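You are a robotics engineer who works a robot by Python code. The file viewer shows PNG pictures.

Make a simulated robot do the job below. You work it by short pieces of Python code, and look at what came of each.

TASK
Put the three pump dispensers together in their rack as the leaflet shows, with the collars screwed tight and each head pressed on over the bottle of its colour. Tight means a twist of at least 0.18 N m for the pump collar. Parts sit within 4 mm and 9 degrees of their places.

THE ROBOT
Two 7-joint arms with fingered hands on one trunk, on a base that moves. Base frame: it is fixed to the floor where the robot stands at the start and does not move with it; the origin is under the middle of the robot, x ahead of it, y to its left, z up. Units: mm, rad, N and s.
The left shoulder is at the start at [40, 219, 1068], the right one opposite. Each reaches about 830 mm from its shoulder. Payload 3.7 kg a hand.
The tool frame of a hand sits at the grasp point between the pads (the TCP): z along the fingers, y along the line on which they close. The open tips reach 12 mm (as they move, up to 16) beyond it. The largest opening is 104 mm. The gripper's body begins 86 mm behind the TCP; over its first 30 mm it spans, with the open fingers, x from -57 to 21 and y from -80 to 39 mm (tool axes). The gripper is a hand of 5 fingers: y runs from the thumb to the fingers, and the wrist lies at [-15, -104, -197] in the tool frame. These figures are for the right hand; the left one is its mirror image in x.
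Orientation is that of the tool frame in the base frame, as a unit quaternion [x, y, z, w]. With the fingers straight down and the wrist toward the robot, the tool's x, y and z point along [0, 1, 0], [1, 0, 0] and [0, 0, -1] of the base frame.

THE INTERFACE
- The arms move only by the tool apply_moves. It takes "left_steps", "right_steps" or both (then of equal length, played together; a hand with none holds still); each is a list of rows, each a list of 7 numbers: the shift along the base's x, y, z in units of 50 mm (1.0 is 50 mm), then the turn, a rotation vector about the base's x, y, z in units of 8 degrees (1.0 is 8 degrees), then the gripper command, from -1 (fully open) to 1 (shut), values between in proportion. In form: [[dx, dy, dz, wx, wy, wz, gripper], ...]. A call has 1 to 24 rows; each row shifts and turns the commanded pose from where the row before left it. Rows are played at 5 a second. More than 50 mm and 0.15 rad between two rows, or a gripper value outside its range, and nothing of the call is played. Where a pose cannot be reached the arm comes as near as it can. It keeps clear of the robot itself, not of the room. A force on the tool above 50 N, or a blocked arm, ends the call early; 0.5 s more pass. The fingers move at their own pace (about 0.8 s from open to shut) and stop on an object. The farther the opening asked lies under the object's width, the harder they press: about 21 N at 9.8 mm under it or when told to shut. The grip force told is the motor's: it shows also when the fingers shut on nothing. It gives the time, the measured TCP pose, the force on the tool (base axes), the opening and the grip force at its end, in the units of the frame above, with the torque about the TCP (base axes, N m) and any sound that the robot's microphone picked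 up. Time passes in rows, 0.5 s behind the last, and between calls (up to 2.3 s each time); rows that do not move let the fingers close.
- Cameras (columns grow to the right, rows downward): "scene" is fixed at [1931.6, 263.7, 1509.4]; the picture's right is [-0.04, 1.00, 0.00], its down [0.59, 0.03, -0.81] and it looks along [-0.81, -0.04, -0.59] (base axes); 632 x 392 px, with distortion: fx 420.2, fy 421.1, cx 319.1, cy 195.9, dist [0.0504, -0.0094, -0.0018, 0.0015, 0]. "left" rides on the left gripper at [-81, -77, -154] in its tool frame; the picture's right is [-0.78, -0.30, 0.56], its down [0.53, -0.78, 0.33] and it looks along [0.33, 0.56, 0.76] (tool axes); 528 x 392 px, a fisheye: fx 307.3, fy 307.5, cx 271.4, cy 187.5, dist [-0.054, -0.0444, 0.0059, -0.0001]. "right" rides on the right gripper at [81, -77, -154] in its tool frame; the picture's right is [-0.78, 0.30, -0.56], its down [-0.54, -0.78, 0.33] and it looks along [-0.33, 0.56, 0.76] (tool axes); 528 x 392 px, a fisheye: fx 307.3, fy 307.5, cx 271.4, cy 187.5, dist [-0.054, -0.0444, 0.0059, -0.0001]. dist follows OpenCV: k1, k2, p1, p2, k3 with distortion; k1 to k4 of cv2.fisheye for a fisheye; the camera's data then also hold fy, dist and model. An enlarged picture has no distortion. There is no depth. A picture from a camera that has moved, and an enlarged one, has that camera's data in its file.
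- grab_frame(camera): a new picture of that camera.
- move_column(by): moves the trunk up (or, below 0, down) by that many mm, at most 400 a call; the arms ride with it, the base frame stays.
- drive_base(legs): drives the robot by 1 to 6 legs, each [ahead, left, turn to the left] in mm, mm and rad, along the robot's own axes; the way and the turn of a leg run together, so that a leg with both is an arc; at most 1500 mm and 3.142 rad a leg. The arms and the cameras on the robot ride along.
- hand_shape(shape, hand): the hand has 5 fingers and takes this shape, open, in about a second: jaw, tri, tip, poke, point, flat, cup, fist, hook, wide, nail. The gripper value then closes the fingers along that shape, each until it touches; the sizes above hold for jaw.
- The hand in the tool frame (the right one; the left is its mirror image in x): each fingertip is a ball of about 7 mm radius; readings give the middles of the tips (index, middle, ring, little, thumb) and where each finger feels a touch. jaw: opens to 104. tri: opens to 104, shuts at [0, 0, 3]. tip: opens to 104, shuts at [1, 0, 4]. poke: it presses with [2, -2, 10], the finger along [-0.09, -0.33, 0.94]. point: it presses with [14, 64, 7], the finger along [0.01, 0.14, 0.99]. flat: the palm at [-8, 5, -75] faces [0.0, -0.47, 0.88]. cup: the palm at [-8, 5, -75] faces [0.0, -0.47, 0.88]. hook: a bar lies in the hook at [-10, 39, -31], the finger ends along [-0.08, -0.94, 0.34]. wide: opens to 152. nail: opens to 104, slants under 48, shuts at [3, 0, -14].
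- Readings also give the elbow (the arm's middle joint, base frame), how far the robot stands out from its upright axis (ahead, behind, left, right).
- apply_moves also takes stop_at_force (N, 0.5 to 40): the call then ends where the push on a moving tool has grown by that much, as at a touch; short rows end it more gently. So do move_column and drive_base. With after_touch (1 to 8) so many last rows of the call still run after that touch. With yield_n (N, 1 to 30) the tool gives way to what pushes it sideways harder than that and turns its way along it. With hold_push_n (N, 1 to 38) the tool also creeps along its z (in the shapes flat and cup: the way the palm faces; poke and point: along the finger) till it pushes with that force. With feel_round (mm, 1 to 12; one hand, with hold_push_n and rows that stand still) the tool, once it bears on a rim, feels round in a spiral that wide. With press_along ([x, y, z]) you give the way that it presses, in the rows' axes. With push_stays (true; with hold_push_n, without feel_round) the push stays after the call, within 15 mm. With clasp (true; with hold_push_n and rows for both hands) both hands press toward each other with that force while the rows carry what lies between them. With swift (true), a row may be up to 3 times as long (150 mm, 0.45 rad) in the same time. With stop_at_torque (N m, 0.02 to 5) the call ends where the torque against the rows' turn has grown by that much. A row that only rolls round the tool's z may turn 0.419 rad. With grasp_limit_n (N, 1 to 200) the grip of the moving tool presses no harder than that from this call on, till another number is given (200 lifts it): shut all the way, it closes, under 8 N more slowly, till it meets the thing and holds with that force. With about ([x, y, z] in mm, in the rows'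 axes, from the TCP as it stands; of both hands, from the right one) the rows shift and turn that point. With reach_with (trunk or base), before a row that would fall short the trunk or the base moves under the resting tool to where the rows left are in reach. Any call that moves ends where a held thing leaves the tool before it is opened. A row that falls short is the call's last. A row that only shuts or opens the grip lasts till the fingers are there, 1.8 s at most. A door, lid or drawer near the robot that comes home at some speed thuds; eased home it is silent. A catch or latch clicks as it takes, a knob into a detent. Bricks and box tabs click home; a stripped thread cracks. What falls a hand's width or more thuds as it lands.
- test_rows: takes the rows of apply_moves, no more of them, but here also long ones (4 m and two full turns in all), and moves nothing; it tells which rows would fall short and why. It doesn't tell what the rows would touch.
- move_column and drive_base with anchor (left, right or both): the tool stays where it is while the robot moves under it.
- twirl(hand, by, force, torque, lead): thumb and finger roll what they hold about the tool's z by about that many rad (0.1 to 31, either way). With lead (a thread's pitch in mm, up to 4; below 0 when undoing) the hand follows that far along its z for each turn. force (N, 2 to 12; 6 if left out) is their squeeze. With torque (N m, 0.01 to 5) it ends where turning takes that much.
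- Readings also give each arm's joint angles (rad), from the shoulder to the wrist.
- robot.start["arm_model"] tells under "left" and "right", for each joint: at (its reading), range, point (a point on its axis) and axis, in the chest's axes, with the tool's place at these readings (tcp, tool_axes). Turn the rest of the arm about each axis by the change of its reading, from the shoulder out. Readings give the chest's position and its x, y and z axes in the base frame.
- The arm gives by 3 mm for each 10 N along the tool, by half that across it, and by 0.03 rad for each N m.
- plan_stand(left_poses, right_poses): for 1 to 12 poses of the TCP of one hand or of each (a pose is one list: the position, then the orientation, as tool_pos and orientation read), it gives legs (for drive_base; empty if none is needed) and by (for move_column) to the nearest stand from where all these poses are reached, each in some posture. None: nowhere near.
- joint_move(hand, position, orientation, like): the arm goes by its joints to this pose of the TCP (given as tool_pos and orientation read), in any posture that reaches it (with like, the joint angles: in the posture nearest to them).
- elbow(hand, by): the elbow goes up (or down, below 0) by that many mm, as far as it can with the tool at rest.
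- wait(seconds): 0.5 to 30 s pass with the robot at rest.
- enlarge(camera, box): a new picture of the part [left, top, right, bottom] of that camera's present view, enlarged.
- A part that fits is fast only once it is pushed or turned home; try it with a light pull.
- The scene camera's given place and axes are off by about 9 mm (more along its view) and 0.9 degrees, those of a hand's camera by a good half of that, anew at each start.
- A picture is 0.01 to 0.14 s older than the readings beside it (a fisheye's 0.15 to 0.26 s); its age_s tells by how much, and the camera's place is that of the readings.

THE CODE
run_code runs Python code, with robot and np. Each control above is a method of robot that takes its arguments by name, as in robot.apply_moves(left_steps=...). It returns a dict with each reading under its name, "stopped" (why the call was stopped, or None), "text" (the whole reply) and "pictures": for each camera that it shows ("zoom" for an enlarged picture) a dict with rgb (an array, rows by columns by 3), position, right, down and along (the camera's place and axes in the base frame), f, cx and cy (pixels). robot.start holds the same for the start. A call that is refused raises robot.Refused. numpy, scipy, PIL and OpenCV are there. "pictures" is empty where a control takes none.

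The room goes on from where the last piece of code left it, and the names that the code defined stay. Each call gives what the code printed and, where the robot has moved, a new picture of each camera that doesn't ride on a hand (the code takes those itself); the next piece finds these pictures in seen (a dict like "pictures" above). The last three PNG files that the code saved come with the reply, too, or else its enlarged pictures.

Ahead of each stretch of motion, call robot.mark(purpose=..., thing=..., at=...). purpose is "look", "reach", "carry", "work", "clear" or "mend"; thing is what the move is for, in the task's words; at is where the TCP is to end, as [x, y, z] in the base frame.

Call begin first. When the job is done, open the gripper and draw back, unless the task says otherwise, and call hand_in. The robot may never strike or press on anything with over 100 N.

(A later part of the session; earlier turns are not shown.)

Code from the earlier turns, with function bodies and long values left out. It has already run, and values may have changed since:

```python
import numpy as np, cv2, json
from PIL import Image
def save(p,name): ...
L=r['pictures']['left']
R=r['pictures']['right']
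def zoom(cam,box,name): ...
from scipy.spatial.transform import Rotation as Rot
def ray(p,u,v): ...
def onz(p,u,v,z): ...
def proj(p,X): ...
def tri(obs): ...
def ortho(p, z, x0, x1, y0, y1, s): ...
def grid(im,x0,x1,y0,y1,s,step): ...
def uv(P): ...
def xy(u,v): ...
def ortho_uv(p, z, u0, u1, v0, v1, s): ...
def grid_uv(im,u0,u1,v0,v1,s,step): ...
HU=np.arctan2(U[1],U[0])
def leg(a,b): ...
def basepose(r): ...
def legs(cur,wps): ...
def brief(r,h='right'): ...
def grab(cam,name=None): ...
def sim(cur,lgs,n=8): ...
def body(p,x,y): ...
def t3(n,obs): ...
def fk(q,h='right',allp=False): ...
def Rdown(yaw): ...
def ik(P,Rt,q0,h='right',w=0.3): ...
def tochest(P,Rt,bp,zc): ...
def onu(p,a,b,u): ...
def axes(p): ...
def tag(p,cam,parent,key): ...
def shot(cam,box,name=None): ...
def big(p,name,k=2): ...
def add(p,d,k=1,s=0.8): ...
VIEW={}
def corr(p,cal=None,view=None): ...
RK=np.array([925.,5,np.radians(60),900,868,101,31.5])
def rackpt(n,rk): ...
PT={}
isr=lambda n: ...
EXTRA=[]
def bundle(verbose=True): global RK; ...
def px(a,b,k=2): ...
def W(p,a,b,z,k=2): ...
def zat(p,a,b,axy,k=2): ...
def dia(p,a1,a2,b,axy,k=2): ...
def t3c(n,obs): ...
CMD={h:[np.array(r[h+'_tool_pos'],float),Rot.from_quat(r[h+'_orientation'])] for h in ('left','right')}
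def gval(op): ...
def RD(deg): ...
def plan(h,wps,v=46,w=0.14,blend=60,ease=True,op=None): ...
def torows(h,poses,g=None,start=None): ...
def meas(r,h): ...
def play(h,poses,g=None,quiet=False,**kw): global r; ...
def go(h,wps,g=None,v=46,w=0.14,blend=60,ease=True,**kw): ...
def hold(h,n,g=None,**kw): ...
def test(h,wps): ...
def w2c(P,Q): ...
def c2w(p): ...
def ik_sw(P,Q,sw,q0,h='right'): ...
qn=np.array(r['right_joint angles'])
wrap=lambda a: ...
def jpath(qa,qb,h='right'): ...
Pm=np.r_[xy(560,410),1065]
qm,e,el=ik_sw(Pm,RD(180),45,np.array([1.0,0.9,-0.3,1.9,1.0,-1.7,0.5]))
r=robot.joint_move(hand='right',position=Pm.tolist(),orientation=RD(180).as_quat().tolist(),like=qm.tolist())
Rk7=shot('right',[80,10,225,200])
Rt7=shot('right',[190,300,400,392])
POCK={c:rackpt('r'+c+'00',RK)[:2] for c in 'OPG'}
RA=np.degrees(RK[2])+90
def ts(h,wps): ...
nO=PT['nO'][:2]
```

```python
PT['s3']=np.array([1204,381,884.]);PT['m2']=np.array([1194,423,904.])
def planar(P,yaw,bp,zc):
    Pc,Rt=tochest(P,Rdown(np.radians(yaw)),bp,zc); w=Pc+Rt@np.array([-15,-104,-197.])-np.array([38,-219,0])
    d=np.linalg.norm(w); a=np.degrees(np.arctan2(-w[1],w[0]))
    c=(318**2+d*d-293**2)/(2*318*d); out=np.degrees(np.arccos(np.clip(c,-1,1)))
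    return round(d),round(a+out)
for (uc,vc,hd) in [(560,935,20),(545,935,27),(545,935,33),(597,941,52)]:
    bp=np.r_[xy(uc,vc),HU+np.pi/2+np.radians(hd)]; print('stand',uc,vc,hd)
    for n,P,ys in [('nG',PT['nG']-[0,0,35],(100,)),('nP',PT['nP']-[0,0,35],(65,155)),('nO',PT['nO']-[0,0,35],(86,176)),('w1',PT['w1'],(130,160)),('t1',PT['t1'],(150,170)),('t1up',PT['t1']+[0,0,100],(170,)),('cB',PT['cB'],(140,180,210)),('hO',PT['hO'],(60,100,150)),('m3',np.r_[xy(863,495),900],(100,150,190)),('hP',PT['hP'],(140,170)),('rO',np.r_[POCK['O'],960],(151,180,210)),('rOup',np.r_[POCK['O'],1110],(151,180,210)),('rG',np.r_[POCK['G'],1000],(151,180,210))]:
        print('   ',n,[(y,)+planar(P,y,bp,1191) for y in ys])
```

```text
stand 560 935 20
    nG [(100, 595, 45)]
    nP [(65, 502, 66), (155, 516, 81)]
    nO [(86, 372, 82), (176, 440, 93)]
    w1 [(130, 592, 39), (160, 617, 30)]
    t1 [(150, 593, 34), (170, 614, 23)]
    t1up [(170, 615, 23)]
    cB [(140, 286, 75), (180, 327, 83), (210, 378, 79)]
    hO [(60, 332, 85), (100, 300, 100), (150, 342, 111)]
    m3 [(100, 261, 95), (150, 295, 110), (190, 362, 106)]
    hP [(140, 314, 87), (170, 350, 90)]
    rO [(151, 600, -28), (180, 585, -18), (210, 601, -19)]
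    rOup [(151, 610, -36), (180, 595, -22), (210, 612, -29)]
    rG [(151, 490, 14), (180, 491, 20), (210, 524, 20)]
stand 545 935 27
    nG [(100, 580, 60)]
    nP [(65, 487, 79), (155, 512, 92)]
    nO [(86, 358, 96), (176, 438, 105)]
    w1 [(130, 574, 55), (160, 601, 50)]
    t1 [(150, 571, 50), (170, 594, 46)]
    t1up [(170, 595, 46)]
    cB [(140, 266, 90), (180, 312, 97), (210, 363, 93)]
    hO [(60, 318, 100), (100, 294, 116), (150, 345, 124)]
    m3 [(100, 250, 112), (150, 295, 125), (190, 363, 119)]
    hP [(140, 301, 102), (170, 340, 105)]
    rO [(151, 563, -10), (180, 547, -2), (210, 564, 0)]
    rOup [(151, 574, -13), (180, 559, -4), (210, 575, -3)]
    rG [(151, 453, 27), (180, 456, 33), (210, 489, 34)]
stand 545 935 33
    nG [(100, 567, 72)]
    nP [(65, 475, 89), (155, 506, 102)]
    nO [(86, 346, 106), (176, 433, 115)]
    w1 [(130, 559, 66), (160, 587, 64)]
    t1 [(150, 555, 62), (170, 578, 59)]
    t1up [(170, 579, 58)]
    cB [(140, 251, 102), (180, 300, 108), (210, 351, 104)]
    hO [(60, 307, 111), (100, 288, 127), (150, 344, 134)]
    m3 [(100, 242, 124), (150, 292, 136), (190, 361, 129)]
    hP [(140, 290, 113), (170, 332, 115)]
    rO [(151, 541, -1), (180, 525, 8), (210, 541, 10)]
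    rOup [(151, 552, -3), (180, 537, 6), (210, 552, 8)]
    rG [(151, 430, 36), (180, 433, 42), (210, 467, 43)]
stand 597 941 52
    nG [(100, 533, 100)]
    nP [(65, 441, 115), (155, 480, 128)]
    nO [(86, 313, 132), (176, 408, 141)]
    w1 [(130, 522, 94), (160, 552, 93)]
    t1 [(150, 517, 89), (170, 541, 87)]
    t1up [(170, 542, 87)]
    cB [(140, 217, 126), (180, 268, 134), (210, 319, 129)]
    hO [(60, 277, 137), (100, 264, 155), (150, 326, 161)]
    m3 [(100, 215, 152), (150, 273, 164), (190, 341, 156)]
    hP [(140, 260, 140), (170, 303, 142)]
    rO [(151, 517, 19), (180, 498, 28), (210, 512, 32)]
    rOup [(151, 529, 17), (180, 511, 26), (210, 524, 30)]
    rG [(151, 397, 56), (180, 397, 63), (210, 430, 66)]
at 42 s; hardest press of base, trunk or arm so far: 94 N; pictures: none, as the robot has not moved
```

```python
cur=basepose(r)
tgt=(550,938,HU+np.pi/2+np.radians(30)-2*np.pi)
lg=legs(cur,[tgt]); print(lg)
for p in [cur]+sim(cur,lg,4): print(uv(p[:2]).round(),round(p[2],2),'kneeR',body(p,-323,-150).round(),'kneeL',body(p,-323,150).round(),'handL',body(p,597,290).round(),'handR',body(p,355,-395).round())
robot.mark(purpose='reach',thing='orange bottle',at=[*PT['nO'][:2],953])
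r=robot.drive_base(legs=lg)
print(r['text']); print(uv(basepose(r)[:2]),np.degrees(basepose(r)[2]-HU)+270)
for h in CMD: CMD[h]=list(meas(r,h))
CH=[np.array(r['chest position']),np.array(r['chest axes']).T]
L8=grab('left','l.png');R8=grab('right','r.png')
```

```text
[[33.757548234778916, 33.286002326302864, -0.38150131635998985]]
[597. 942.] -3.04 kneeR [ 944. 1023.] kneeL [ 758. 1259.] handL [-52. 801.] handR [562. 412.]
[585. 942.] -3.14 kneeR [ 922. 1057.] kneeL [ 716. 1274.] handL [-47. 741.] handR [601. 412.]
[573. 942.] -3.23 kneeR [ 898. 1088.] kneeL [ 672. 1284.] handL [-37. 681.] handR [639. 415.]
[562. 941.] -3.33 kneeR [ 871. 1117.] kneeL [ 627. 1291.] handL [-21. 623.] handR [677. 422.]
[550. 938.] -3.42 kneeR [ 841. 1143.] kneeL [ 582. 1293.] handL [  0. 566.] handR [715. 433.]
time: 44.0
left_tool_pos: [948.3, -315.4, 1256.9]
left_orientation: [-0.605, 0.797, 0.001, 0.001]
left_contact_force: [-0.1, 0.2, -0.7]
left_moment: [0.03, 0.0, 0.01]
left_finger_gap: 103.9
left_gripper_force: 0.0
left_shape: jaw
left_fingertips: [[-6.1, 57.6, 2.7], [10.9, 59.8, 4.0], [27.7, 59.9, 0.2], [43.0, 57.5, -18.4], [0.1, -58.7, 2.6]]
left_joint angles: [1.623, 0.656, -0.682, 1.576, 1.061, -2.016, 0.597]
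left_elbow: [1117.5, -521.6, 1221.4]
right_tool_pos: [1282.3, 262.1, 1064.3]
right_orientation: [-0.562, 0.827, 0.0, 0.0]
right_contact_force: [-0.2, -0.1, 0.8]
right_moment: [-0.02, -0.01, -0.02]
right_finger_gap: 102.1
right_gripper_force: 0.1
right_shape: tri
right_fingertips: [[8.9, 58.3, 3.6], [-8.7, 59.2, 4.4], [-25.2, -8.2, -54.5], [-35.9, -8.5, -62.0], [-0.3, -59.8, 1.6]]
right_joint angles: [-0.22, 1.241, 0.731, 2.313, 1.255, -1.627, 0.581]
right_elbow: [1626.1, 295.1, 1100.0]
trunk travel left (down, up): [-429.0, 43.0]
robot x, y, heading: [1513.8, -215.1, 2.868]
stands out: [595.0, 324.0, 480.0, 598.0]
chest position: [1513.7, -215.0, 1190.8]
chest axes: [[-0.9625, 0.2713, -0.0009], [-0.2713, -0.9625, 0.001], [-0.0006, 0.0013, 1.0]]
hardest press of base, trunk or arm so far: 94 N
stops so far: 1
[547.16 936.28] 390.361880669403
at 44 s; hardest press of base, trunk or arm so far: 94 N; pictures: scene, l.png, r.png
```

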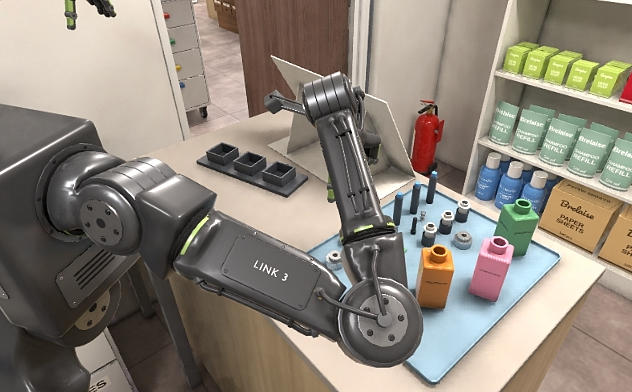

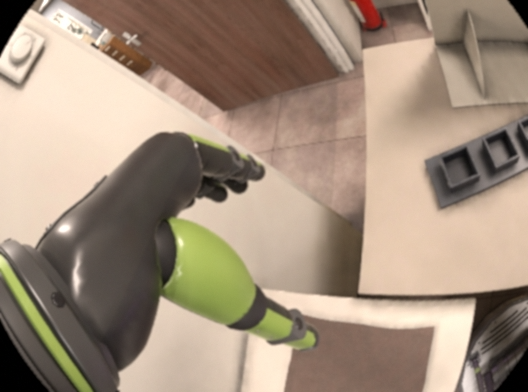

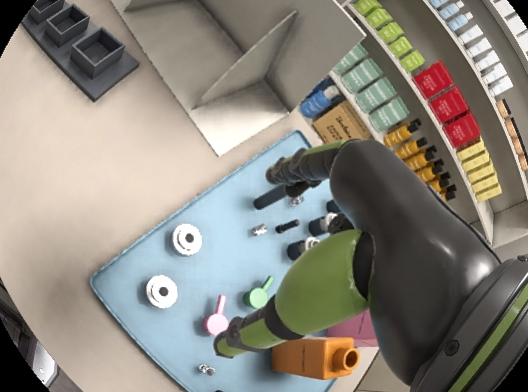

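```python
CMD['right'][1]=RD(np.degrees(2.868+3.04-2*np.pi)+180)
Ra8=shot('right',[135,205,290,360]); Rb8=shot('right',[255,290,385,392]); Lk8=shot('left',[420,110,528,215])
big(Ra8,'z1.png');big(Rb8,'z2.png');big(Lk8,'z3.png')
for y in (176,86):
  for z in (1000,1040):
    print(y,z,ts('right',[(np.r_[nO,1045],RD(y)),(np.r_[nO,950],RD(y)),(np.r_[nO,z],RD(y)),(np.r_[POCK['O'],z],RD(RA))]))
for nm,y,z in [('nG',100,1040),('nP',155,1040),('w1',140,1060),('t1',170,1100),('t3',170,1100),('cB',170,1050),('hO',70,1060),('hG',150,1060)]:
    p=PT[nm]
    print(nm,ts('right',[(p+[0,0,80],RD(y)),(p,RD(y)),(np.r_[p[:2],z],RD(y)),(np.r_[POCK['P'],z],RD(180))]))
```

```text
176 1000 every row is in reach
176 1040 every row is in reach
86 1000 right hand would fall short: row 4 (row 4: joint 1, 2 at its end (1 is at the shoulder); short by 248.0 mm and 0.401 rad; another posture of the arm reaches the last pose
86 1040 right hand would fall short: row 4 (row 4: joint 1, 2 at its end (1 is at the shoulder); short by 235.0 mm and 0.367 rad; another posture of the arm reaches the last pose
nG every row is in reach
nP every row is in reach
w1 every row is in reach
t1 every row is in reach
t3 every row is in reach
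cB every row is in reach
hO right hand would fall short: row 3, 4 (row 3: joint 1, 6 at its end (1 is at the shoulder); short by 44.0 mm and 0.0 rad; another posture of the arm reaches the last pose
hG every row is in reach
at 44 s; hardest press of base, trunk or arm so far: 94 N; pictures: scene, z1.png, z2.png, z3.png
```

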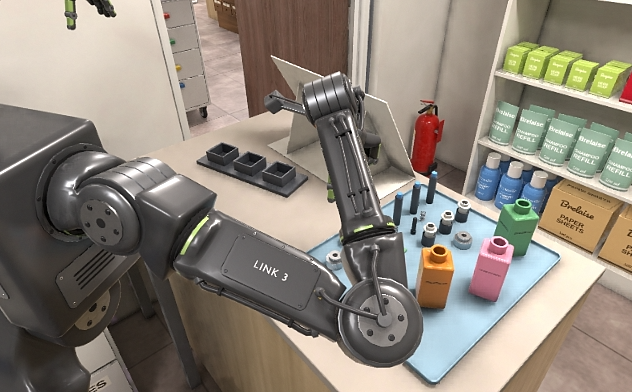

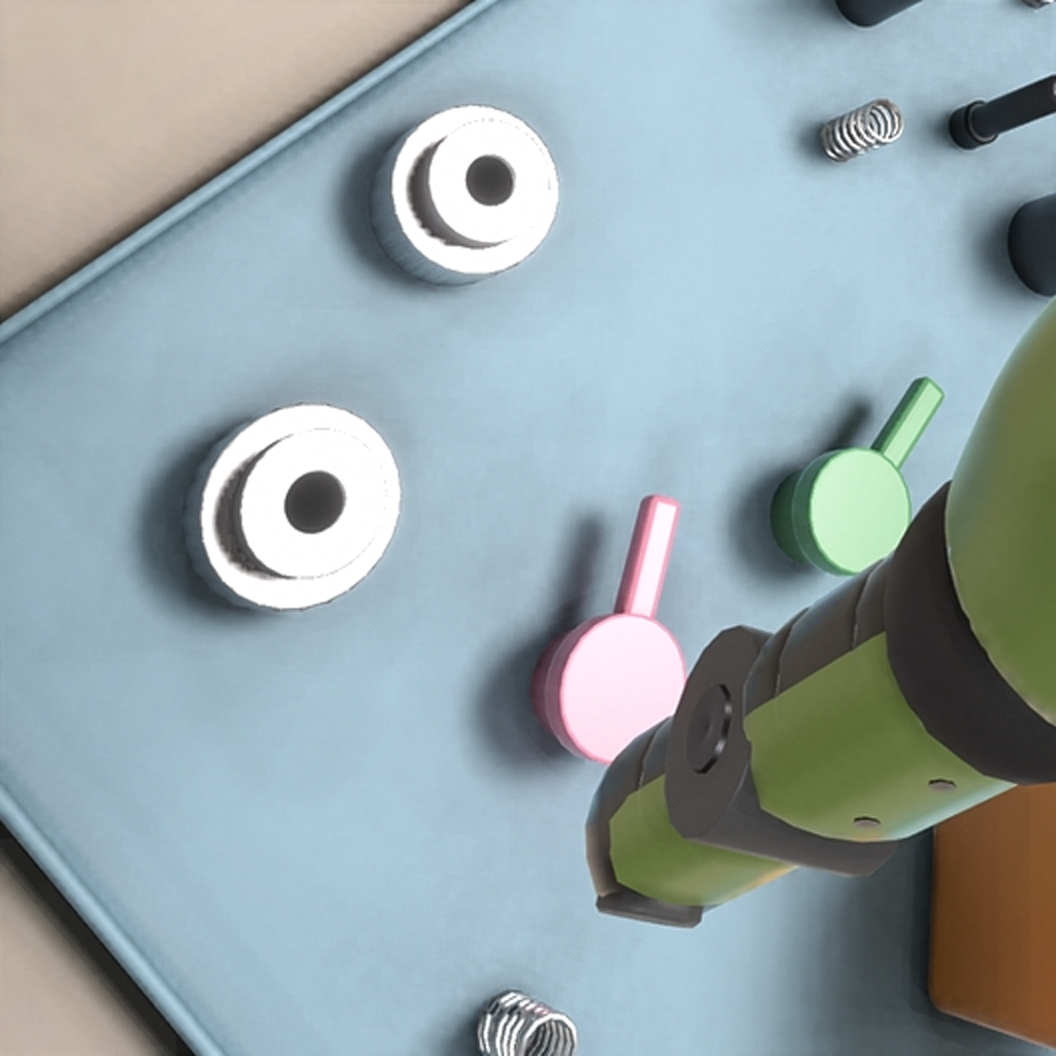

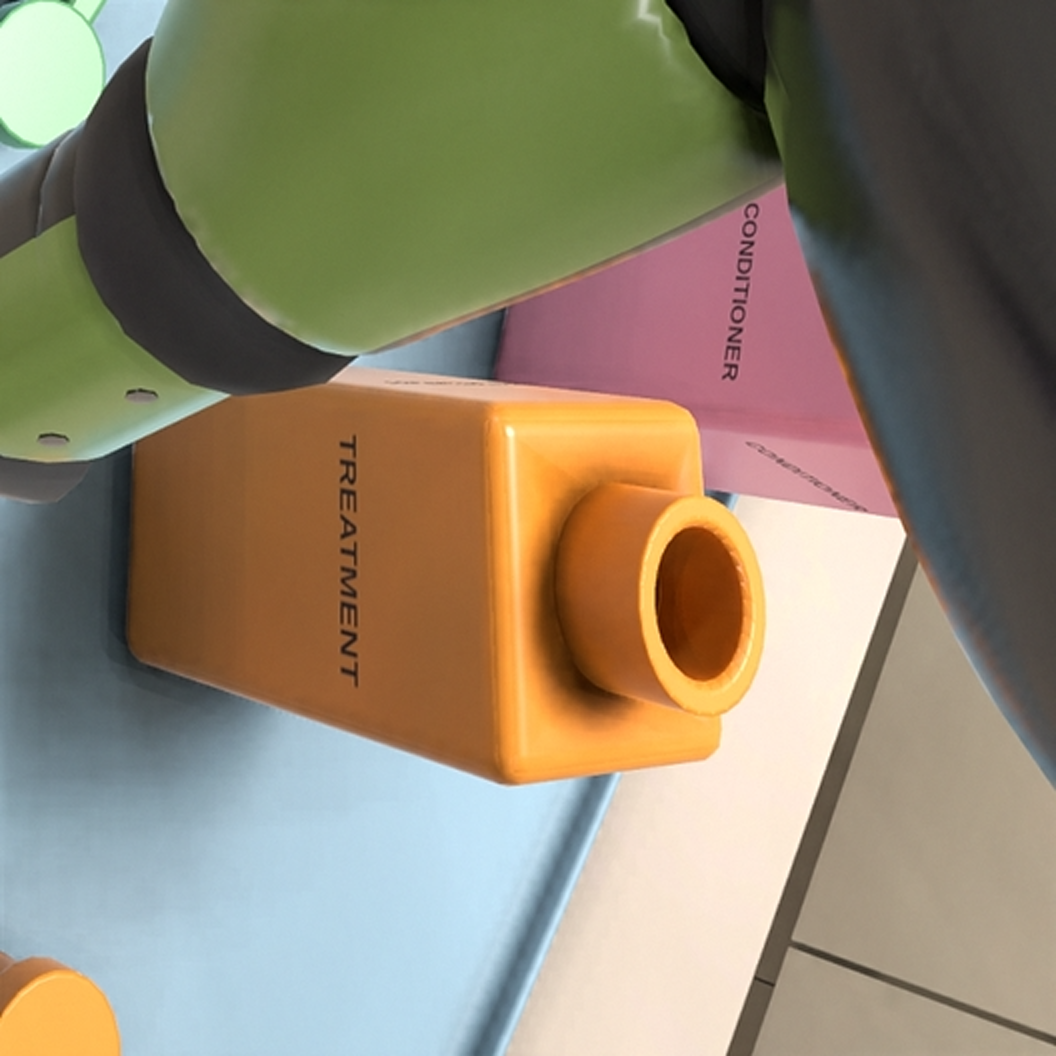

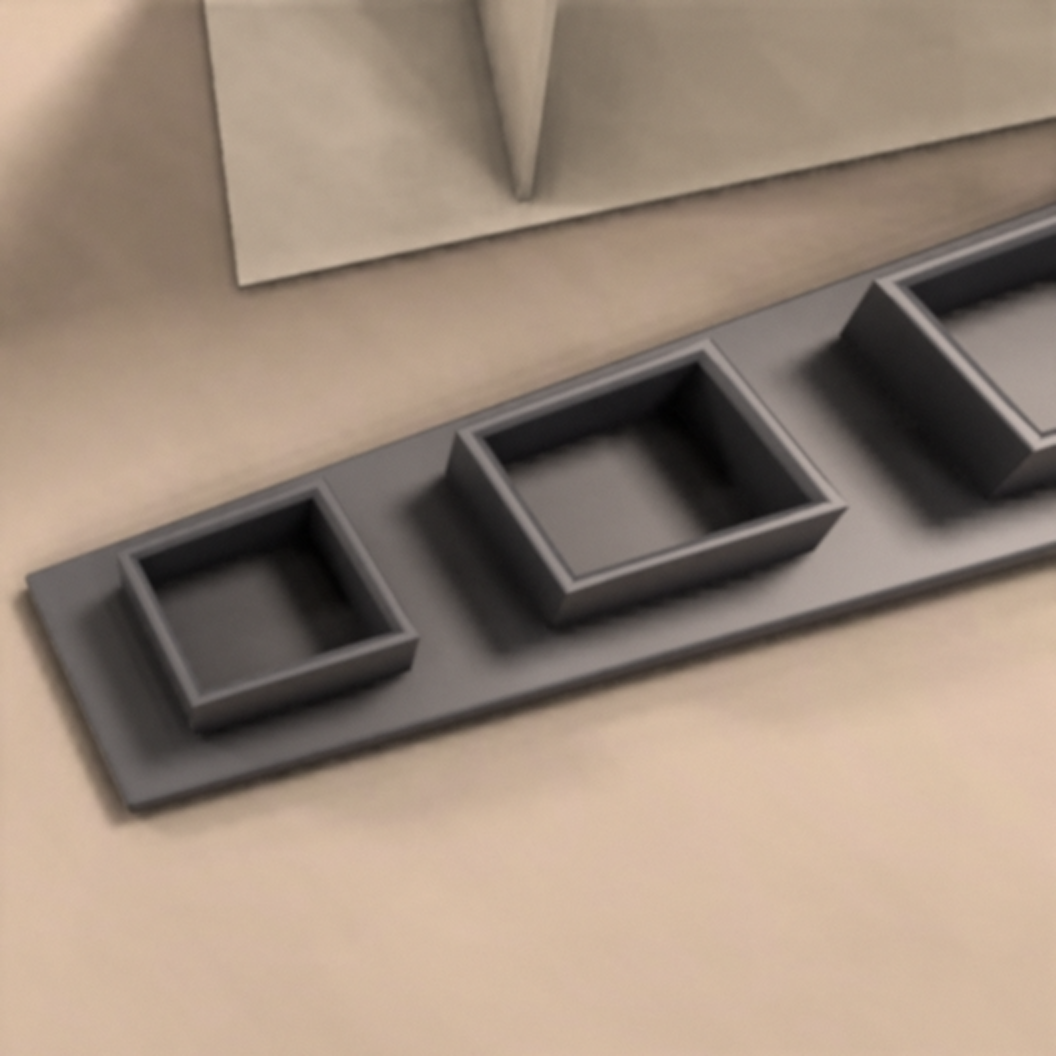

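```python
add(Ra8,{'cA':(490,180),'cB':(315,502),'hP':(622,688),'hG':(856,510)},2)
add(Rb8,{'nO':(703,604)},2)
add(Lk8,{'rO-+':(120,553),'rO++':(324,480),'rO+-':(420,636),'rO--':(193,706),'rP-+':(457,431),'rP++':(708,338),'rP+-':(847,507),'rP--':(567,592),'rG-+':(876,280),'rG--':(1036,449),'bO+-':(410,668),'bP+-':(813,549)},2,1.0)
for k in ('s3','m2'): PT.pop(k,None)
bundle()
POCK={c:rackpt('r'+c+'00',RK)[:2] for c in 'OPG'}; RA=np.degrees(RK[2])+90
print(PT['nO'])
A,Bp=W(Rb8,348,436,935),W(Rb8,349,686,935); d=Bp-A; print('text dir',np.degrees(np.arctan2(d[1],d[0])))
robot.mark(purpose='reach',thing='orange bottle',at=[*PT['nO'][:2],953])
go('right',[(np.r_[PT['nO'][:2],1050],RD(176)),(np.r_[PT['nO'][:2],1005],None)],g=gval(80),blend=30)
R9=shot('right',[130,130,370,370]); big(R9,'z1.png'); print(r['right_joint angles'],r['right_fingertips'])
```

```text
R6 rms 0.52 [] view [-0.2  0.1 -0.6 -0.6 -0.7 -0. ]
R5 rms 0.51 [] view [ 0.1 -0.3 -0.1  0.3  0.6 -1.5]
L6 rms 0.3 [] view [ 0.  -0.   0.  -0.1 -0.3 -0.1]
S rms 0.72 [] view [0. 0. 0. 0. 0. 0.]
R0 rms 0.98 [('rP-+', [3.0, -1.5])] view [ 0.1 -0.2 -0.2  1.  -0.5  0.6]
R5 rms 0.58 [] view [ 0.1 -0.3 -0.1  0.3  0.6 -1.5]
S rms 0.28 [] view [0. 0. 0. 0. 0. 0.]
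S rms 0.42 [] view [0. 0. 0. 0. 0. 0.]
R2 rms 0.42 [] view [ 0.1 -0.2 -0.1  1.6  0.6  0.3]
L0 rms 0.39 [] view [ 0.1 -0.2  0.   0.4  1.   0.8]
S rms 0.49 [] view [0. 0. 0. 0. 0. 0.]
r[1235.9   90.5 1219.2] rms 0.65 [] view [ 0.3  0.8  2.6 -3.   0.8  0.2]
r[1235.9   90.5 1219.2] rms 0.45 [] view [ 0.3  0.8  2.6 -3.   0.8  0.2]
r[1326.3  158.4 1219.2] rms 0.38 [] view [-0.2 -0.4 -0.3  0.6 -0.   0.3]
r[1326.3  158.4 1219.2] rms 0.1 [] view [-0.2 -0.4 -0.3  0.6 -0.   0.3]
l[1044.4 -257.9 1411.8] rms 0.58 [] view [-0.3  0.1 -0.  -0.3 -0.5 -0.1]
left [-1.18 -1.67  1.14  0.07  1.5   5.12] +- [2.17 2.17 2.35 3.34 2.54 2.96]
right [ 4.7  -3.72  3.    4.    5.54 -0.16] +- [1.97 1.56 2.2  1.82 2.31 2.07]
scene [ -3.68   5.31   0.93  -5.35 -21.07   4.48] +- [3.18 3.59 3.11 2.9  2.68 2.27]
rack [950.7   -0.06   1.07 900.83 871.57 100.28  31.56] 61.221383257417834 +- [0.9  0.71 0.   2.92 2.96 0.24 0.08]
{'c': np.float64(887.8), 'h': np.float64(885.4), 'w': np.float64(911.6), 't': np.float64(948.6), 'n': np.float64(986.9)}
[1384.24  429.51  986.86]
text dir -4.42074729798044
[7 rows] t=45.8 stop=None pos=[1384.5  430.9 1005.2] err=[0.26 1.39 0.2 ] rot_err=[-2.83  0.1  -3.7 ] F=[0.1, -1.4, 0.4] M=[0.0, -0.03, 0.01] gap=82.3 grip=0.0 elbow=[1650.3, 256.6, 1033.1]
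    ["right joints allow a turn about the tool's z of: [2.094, -1.222]"]
[-0.307, 0.974, 1.077, 1.703, 1.356, -1.703, -0.541] [[9.1, 47.2, 4.1], [-9.2, 47.0, 4.6], [-24.9, -6.5, -56.6], [-37.1, -7.7, -62.6], [0.7, -48.0, 2.6]]
at 46 s; hardest press of base, trunk or arm so far: 94 N; pictures: scene, z1.png
```

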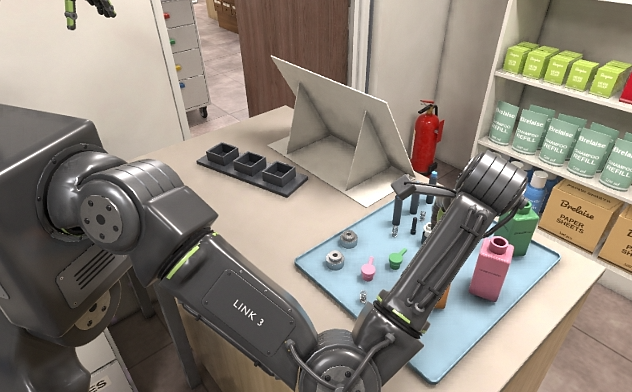

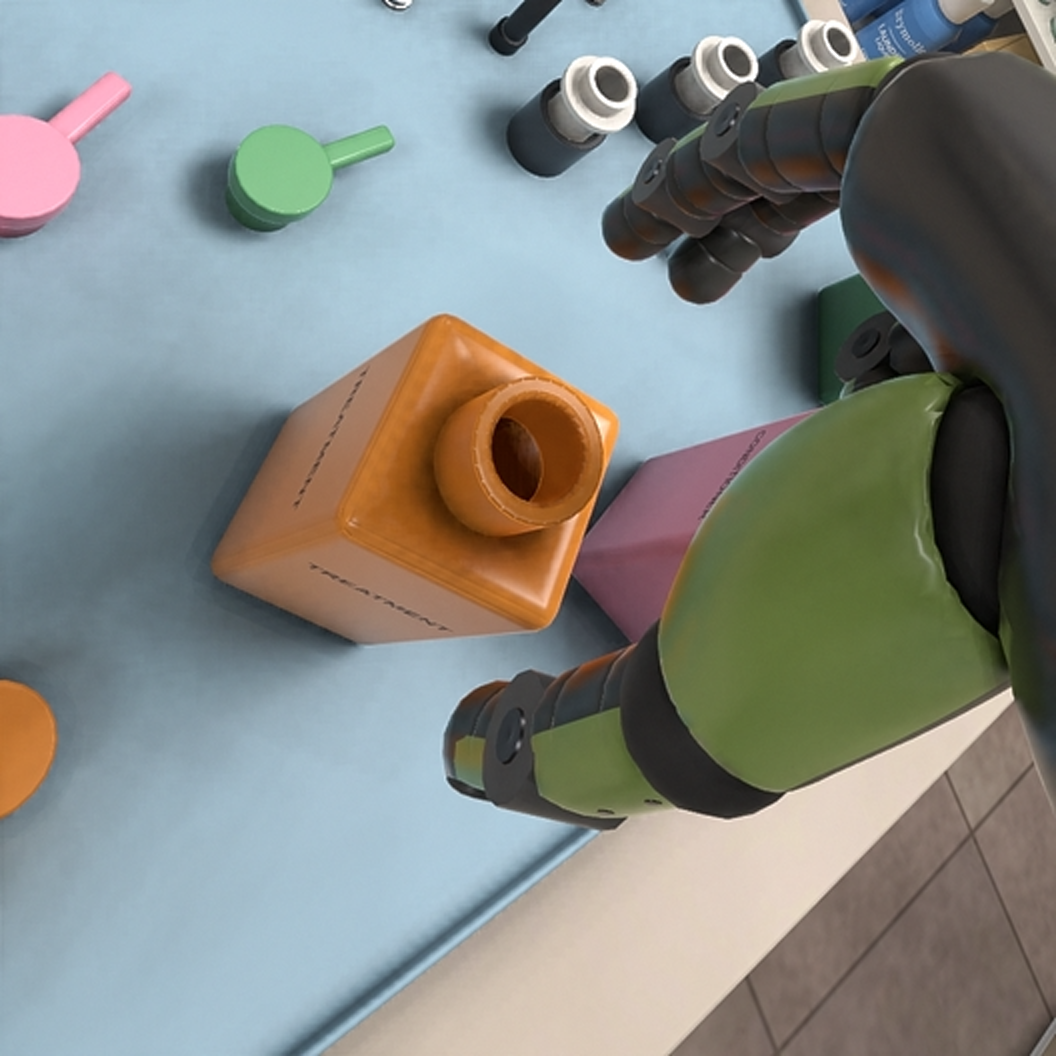

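```python
add(R9,{'nO':(537,453),'hG':(281,171),'w3':(608,82),'w2':(735,59),'w1':(836,42)},2)
MNT={'right':[],'left':[]}
def note_mount(p,rr):
    h=p['cam']; P,Q=meas(rr,h); MNT[h].append((Q.inv().apply(p['position']-P),Q.inv()*Rot.from_matrix(axes(p))))
note_mount(tag(R,'right',R,'R0'),robot.start); note_mount(L,robot.start); note_mount(R9,r)
for m in MNT['right']+MNT['left']: print(m[0],np.round(m[1].as_matrix().T,4).tolist())
def nominal(h):
    sg=1 if h=='right' else -1
    A=np.array([[-0.7760,0.2962*sg,-0.5570*sg],[-0.5350*sg,-0.7770,0.3315],[-0.3343*sg,0.5550,0.7615]]).T
    uu,_,vv=np.linalg.svd(A); return np.array([81.*sg,-77,-154]),uu@vv
def toolcam(p,cal=None):
    t,A=nominal(p['cam']); q=dict(p); q['position']=t; q['right'],q['down'],q['along']=A.T
    return corr(q,cal,np.zeros(6))
def circ(c,rad,n=48,ax=None):
    a=np.linspace(0,2*np.pi,n,endpoint=False); P=np.c_[np.cos(a),np.sin(a),0*a]*rad
    return np.array(c)+(P if ax is None else ax.apply(P))
def canvas(p,k=2): return cv2.resize(p['rgb'],None,fx=k,fy=k,interpolation=cv2.INTER_CUBIC)
def draw(im,q,X,col=(255,0,0),k=2,closed=True):
    pts=((proj(q,X)+0.5)*k-0.5); cv2.polylines(im,[np.round(pts*16).astype(np.int32)],closed,col,1,cv2.LINE_AA,4)
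def ball(im,q,c,rad=7,col=(255,255,0),k=2):
    d=np.array(c)-q['position']; ax=Rot.align_vectors([d/np.linalg.norm(d)],[[0,0,1]])[0]; draw(im,q,circ(c,rad,ax=ax),col,k)
im=canvas(R9); q=toolcam(R9)
for i in (0,1,4): ball(im,q,r['right_fingertips'][i])
draw(im,corr(R9),circ(PT['nO'],14.7))
Image.fromarray(im).save('z1.png')
```

```text
[  79.98  -78.16 -152.48] [[-0.7751, 0.2971, -0.5576], [-0.5368, -0.7752, 0.3332], [-0.3332, 0.5575, 0.7603]]
[  82.31  -78.34 -155.26] [[-0.775, 0.296, -0.5584], [-0.5356, -0.7766, 0.3317], [-0.3355, 0.5561, 0.7604]]
[ -80.32  -78.12 -155.58] [[-0.7759, -0.2957, 0.5573], [0.5345, -0.7774, 0.3316], [0.3352, 0.5552, 0.7612]]
at 46 s; hardest press of base, trunk or arm so far: 94 N; pictures: z1.png
```

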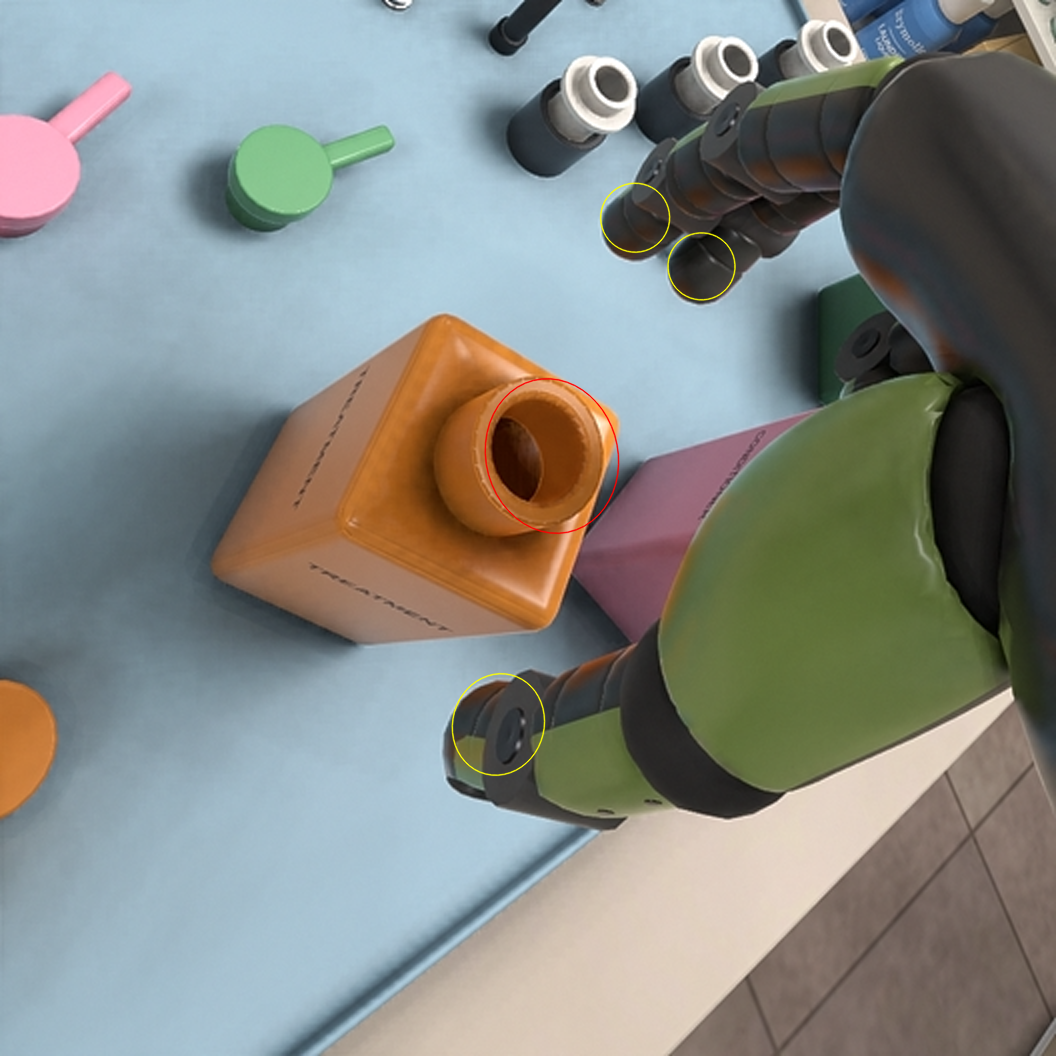

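```python
def nominal(h):
    sg=1 if h=='right' else -1
    A=np.array([[-0.7755,0.2962*sg,-0.5577*sg],[-0.5356*sg,-0.776,0.3324],[-0.3343*sg,0.5565,0.7605]]).T
    uu,_,vv=np.linalg.svd(A); return np.array([81.*sg,-77.4,-154.1]),uu@vv
def tipobs(p,X,ab,s=3,k=2):
    X=np.array(X,float); ab=np.array([px(a,b,k) for a,b in ab])
    EXTRA.append(lambda cal,pt,zg:(proj(toolcam(p,cal[p['cam']]),X)-ab)/s)
ft=r['right_fingertips']; tipobs(R9,[ft[0],ft[1],ft[4]],[(636,226),(702,269),(494,738)],3)
def fuse(p,rr=None,cmd=True):
    """average the picture's own pose with the tool reading and the commanded pose"""
    h=p['cam']; t,A=nominal(h); L_=[meas(rr or r,h)]+([tuple(CMD[h])] if cmd else [])
    Ps=[p['position']]+[P+Q.apply(t) for P,Q in L_]; Rs=[Rot.from_matrix(axes(p))]+[Q*Rot.from_matrix(A) for P,Q in L_]
    p['raw']=(np.array(p['position']),axes(p)); p['position']=np.mean(Ps,0); M=Rot.concatenate(Rs).mean().as_matrix(); p['right'],p['down'],p['along']=M.T
    p['tool']=(p['position']-(Rot.from_matrix(M@A.T)).apply(t),Rot.from_matrix(M@A.T)); p['cmd']=(CMD[h][0].copy(),CMD[h][1]); return p
fuse(R9); bundle()
print(PT['nO'],R9['tool'][0],CMD['right'][0])
POCK={c:rackpt('r'+c+'00',RK)[:2] for c in 'OPG'}; RA=np.degrees(RK[2])+90
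off=CMD['right'][0]-R9['tool'][0]
go('right',[(np.r_[PT['nO'][:2]+off[:2],952],RD(175.7))],v=25)
hold('right',1,g=1,grasp_limit_n=14)
print(r['right_fingertips'],[l for l in r['text'].split('\n') if 'touch' in l])
R10=fuse(shot('right',[130,130,370,370])); big(R10,'z1.png')
```

```text
R6 rms 0.52 [] view [-0.2  0.3 -0.5 -1.  -0.8 -0.3]
R5 rms 0.5 [] view [ 0.3 -0.1  0.2  0.7  0.6 -1.7]
L6 rms 0.32 [] view [ 0.1 -0.1  0.1  0.1 -0.4 -0.4]
S rms 0.71 [] view [0. 0. 0. 0. 0. 0.]
R0 rms 0.96 [('rP-+', [2.8, -1.5])] view [-0.   0.  -0.2  0.7 -1.1  0.1]
R5 rms 0.57 [] view [ 0.3 -0.1  0.2  0.7  0.6 -1.7]
S rms 0.28 [] view [0. 0. 0. 0. 0. 0.]
S rms 0.61 [] view [0. 0. 0. 0. 0. 0.]
R2 rms 0.43 [] view [ 0.1 -0.1 -0.   0.5  0.8  0.4]
L0 rms 0.39 [] view [ 0.2 -0.2  0.1  0.5  1.4  0.9]
S rms 0.49 [] view [0. 0. 0. 0. 0. 0.]
r[1235.9   90.5 1219.2] rms 0.66 [] view [-0.1  1.   2.5 -3.  -0.1 -0.2]
r[1235.9   90.5 1219.2] rms 0.55 [] view [-0.1  1.   2.5 -3.  -0.1 -0.2]
r[1326.3  158.4 1219.2] rms 0.57 [] view [-0.8 -0.3 -0.3  0.3 -1.1  0.7]
r[1326.3  158.4 1219.2] rms 0.2 [] view [-0.8 -0.3 -0.3  0.3 -1.1  0.7]
l[1044.4 -257.9 1411.8] rms 0.57 [] view [-0.3  0.2 -0.  -0.5 -0.7  0.1]
r[1456.6  343.5 1160.7] rms 0.61 [] view [ 1.3 -0.1 -0.8  0.6  2.9  1.1]
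left [-1.11 -2.09  2.33  0.91  1.99  5.99] +- [1.92 2.12 1.88 3.31 2.56 2.79]
right [ 5.01 -4.8   4.11  3.37  4.88  1.38] +- [0.77 0.78 1.49 1.57 2.05 1.8 ]
scene [ -3.47   6.2    4.77  -4.25 -22.1    5.27] +- [2.72 2.94 2.53 2.78 2.41 2.07]
rack [950.17  -0.42   1.07 900.82 871.59 100.14  31.51] 61.14614374477752 +- [0.79 0.64 0.   1.73 1.79 0.19 0.07]
{'c': np.float64(887.5), 'h': np.float64(884.2), 'w': np.float64(911.4), 't': np.float64(948.2), 'n': np.float64(986.5)}
[1383.08  427.85  986.54] [1384.73  430.05 1005.54] [1384.24  429.51 1005.  ]
[4 rows] t=47.1 stop=None pos=[1382.4  426.   954.3] err=[-0.19 -1.32  2.3 ] rot_err=[-2.82  0.11  1.53] F=[-0.7, 0.3, 0.0] M=[0.0, -0.01, -0.01] gap=82.3 grip=0.0 elbow=[1654.1, 238.1, 1007.4]
    ["right joints allow a turn about the tool's z of: [1.745, -1.571]"]
[1 rows] t=49.2 stop=None pos=[1382.8  426.3  954.5] err=[ 0.21 -1.02  2.5 ] rot_err=[-2.83  0.11  0.07] F=[0.4, 0.1, 0.7] M=[0.0, 0.01, 0.01] gap=45.2 grip=13.6 elbow=[1654.1, 238.1, 1007.4]
    ["right joints allow a turn about the tool's z of: [1.745, -1.571]"]
[[8.8, 25.5, 4.8], [-8.8, 26.2, 3.6], [-24.6, -7.1, -58.2], [-35.4, -8.1, -64.5], [-0.4, -36.0, 3.2]] ['right_touch: [[8.9, 20.8, 4.0], [-7.9, 21.3, 4.8], -, -, [0.6, -31.5, 3.2]]']
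at 49 s; hardest press of base, trunk or arm so far: 94 N; pictures: scene, z1.png
```

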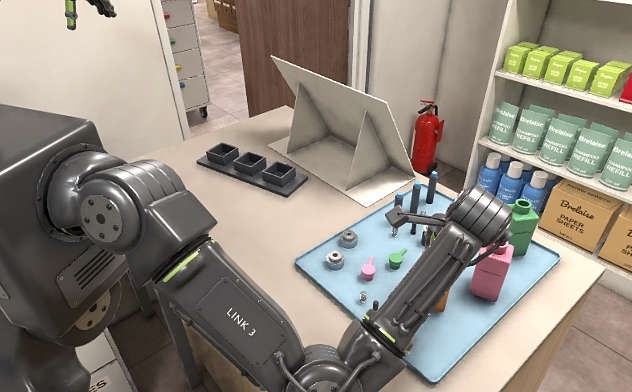

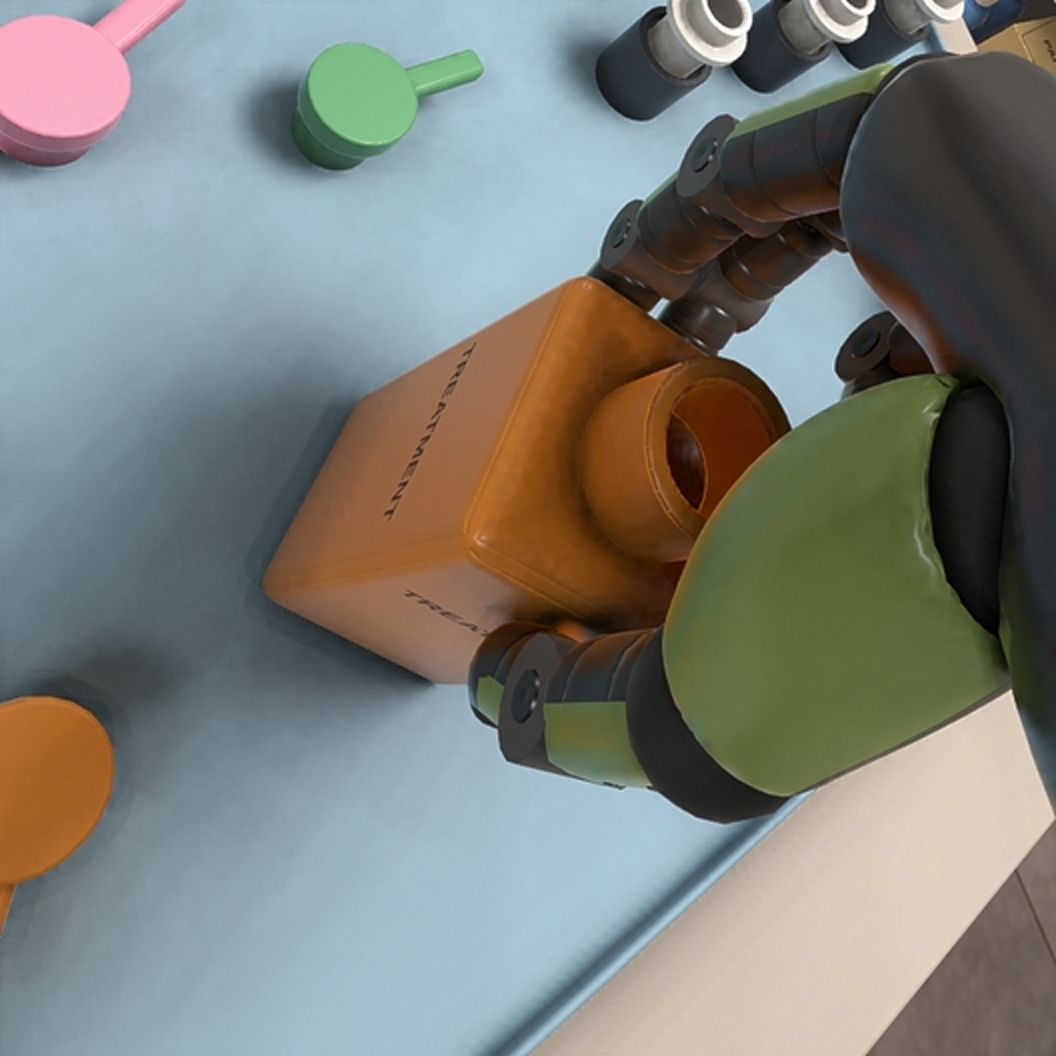

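```python
def drawbottle(im,q,top,Q,col=(0,255,0),hw=26,k=2):
    # top: centre of neck top, Q: bottle frame (z up)
    T=lambda X:np.array(top)+Q.apply(X)
    a=np.linspace(0,np.pi/2,5); rr=3.5
    sq=np.concatenate([np.c_[np.cos(a+j*np.pi/2),np.sin(a+j*np.pi/2)]*rr+np.array(s)*(hw-rr) for j,s in enumerate([(1,1),(-1,1),(-1,-1),(1,-1)])])
    for z in (-20.5,-124): draw(im,q,T(np.c_[sq,np.full(len(sq),z)]),col,k)
    draw(im,q,T(circ([0,0,0],14.8)),col,k);draw(im,q,T(circ([0,0,0],10.4)),col,k);draw(im,q,T(circ([0,0,-17],14.8)),col,k)
im=canvas(R9); drawbottle(im,corr(R9),PT['nO'],Rot.from_euler('z',175.7,degrees=True)); Image.fromarray(im).save('z1.png')
add(R10,{'hG':(359,94),'hP':(53,75)},2); bundle(False); print(VIEW[R10['key']])
im=canvas(R10); drawbottle(im,corr(R10),PT['nO'],Rot.from_euler('z',175.7,degrees=True))
drawbottle(im,corr(R10),PT['nO']+[5,-0.4,0],Rot.from_euler('z',175.7,degrees=True),(255,255,255)); Image.fromarray(im).save('z2.png')
```

```text
[-0.19  0.92 -0.16 -0.   -0.   -0.  ]
at 49 s; hardest press of base, trunk or arm so far: 94 N; pictures: z1.png, z2.png
```

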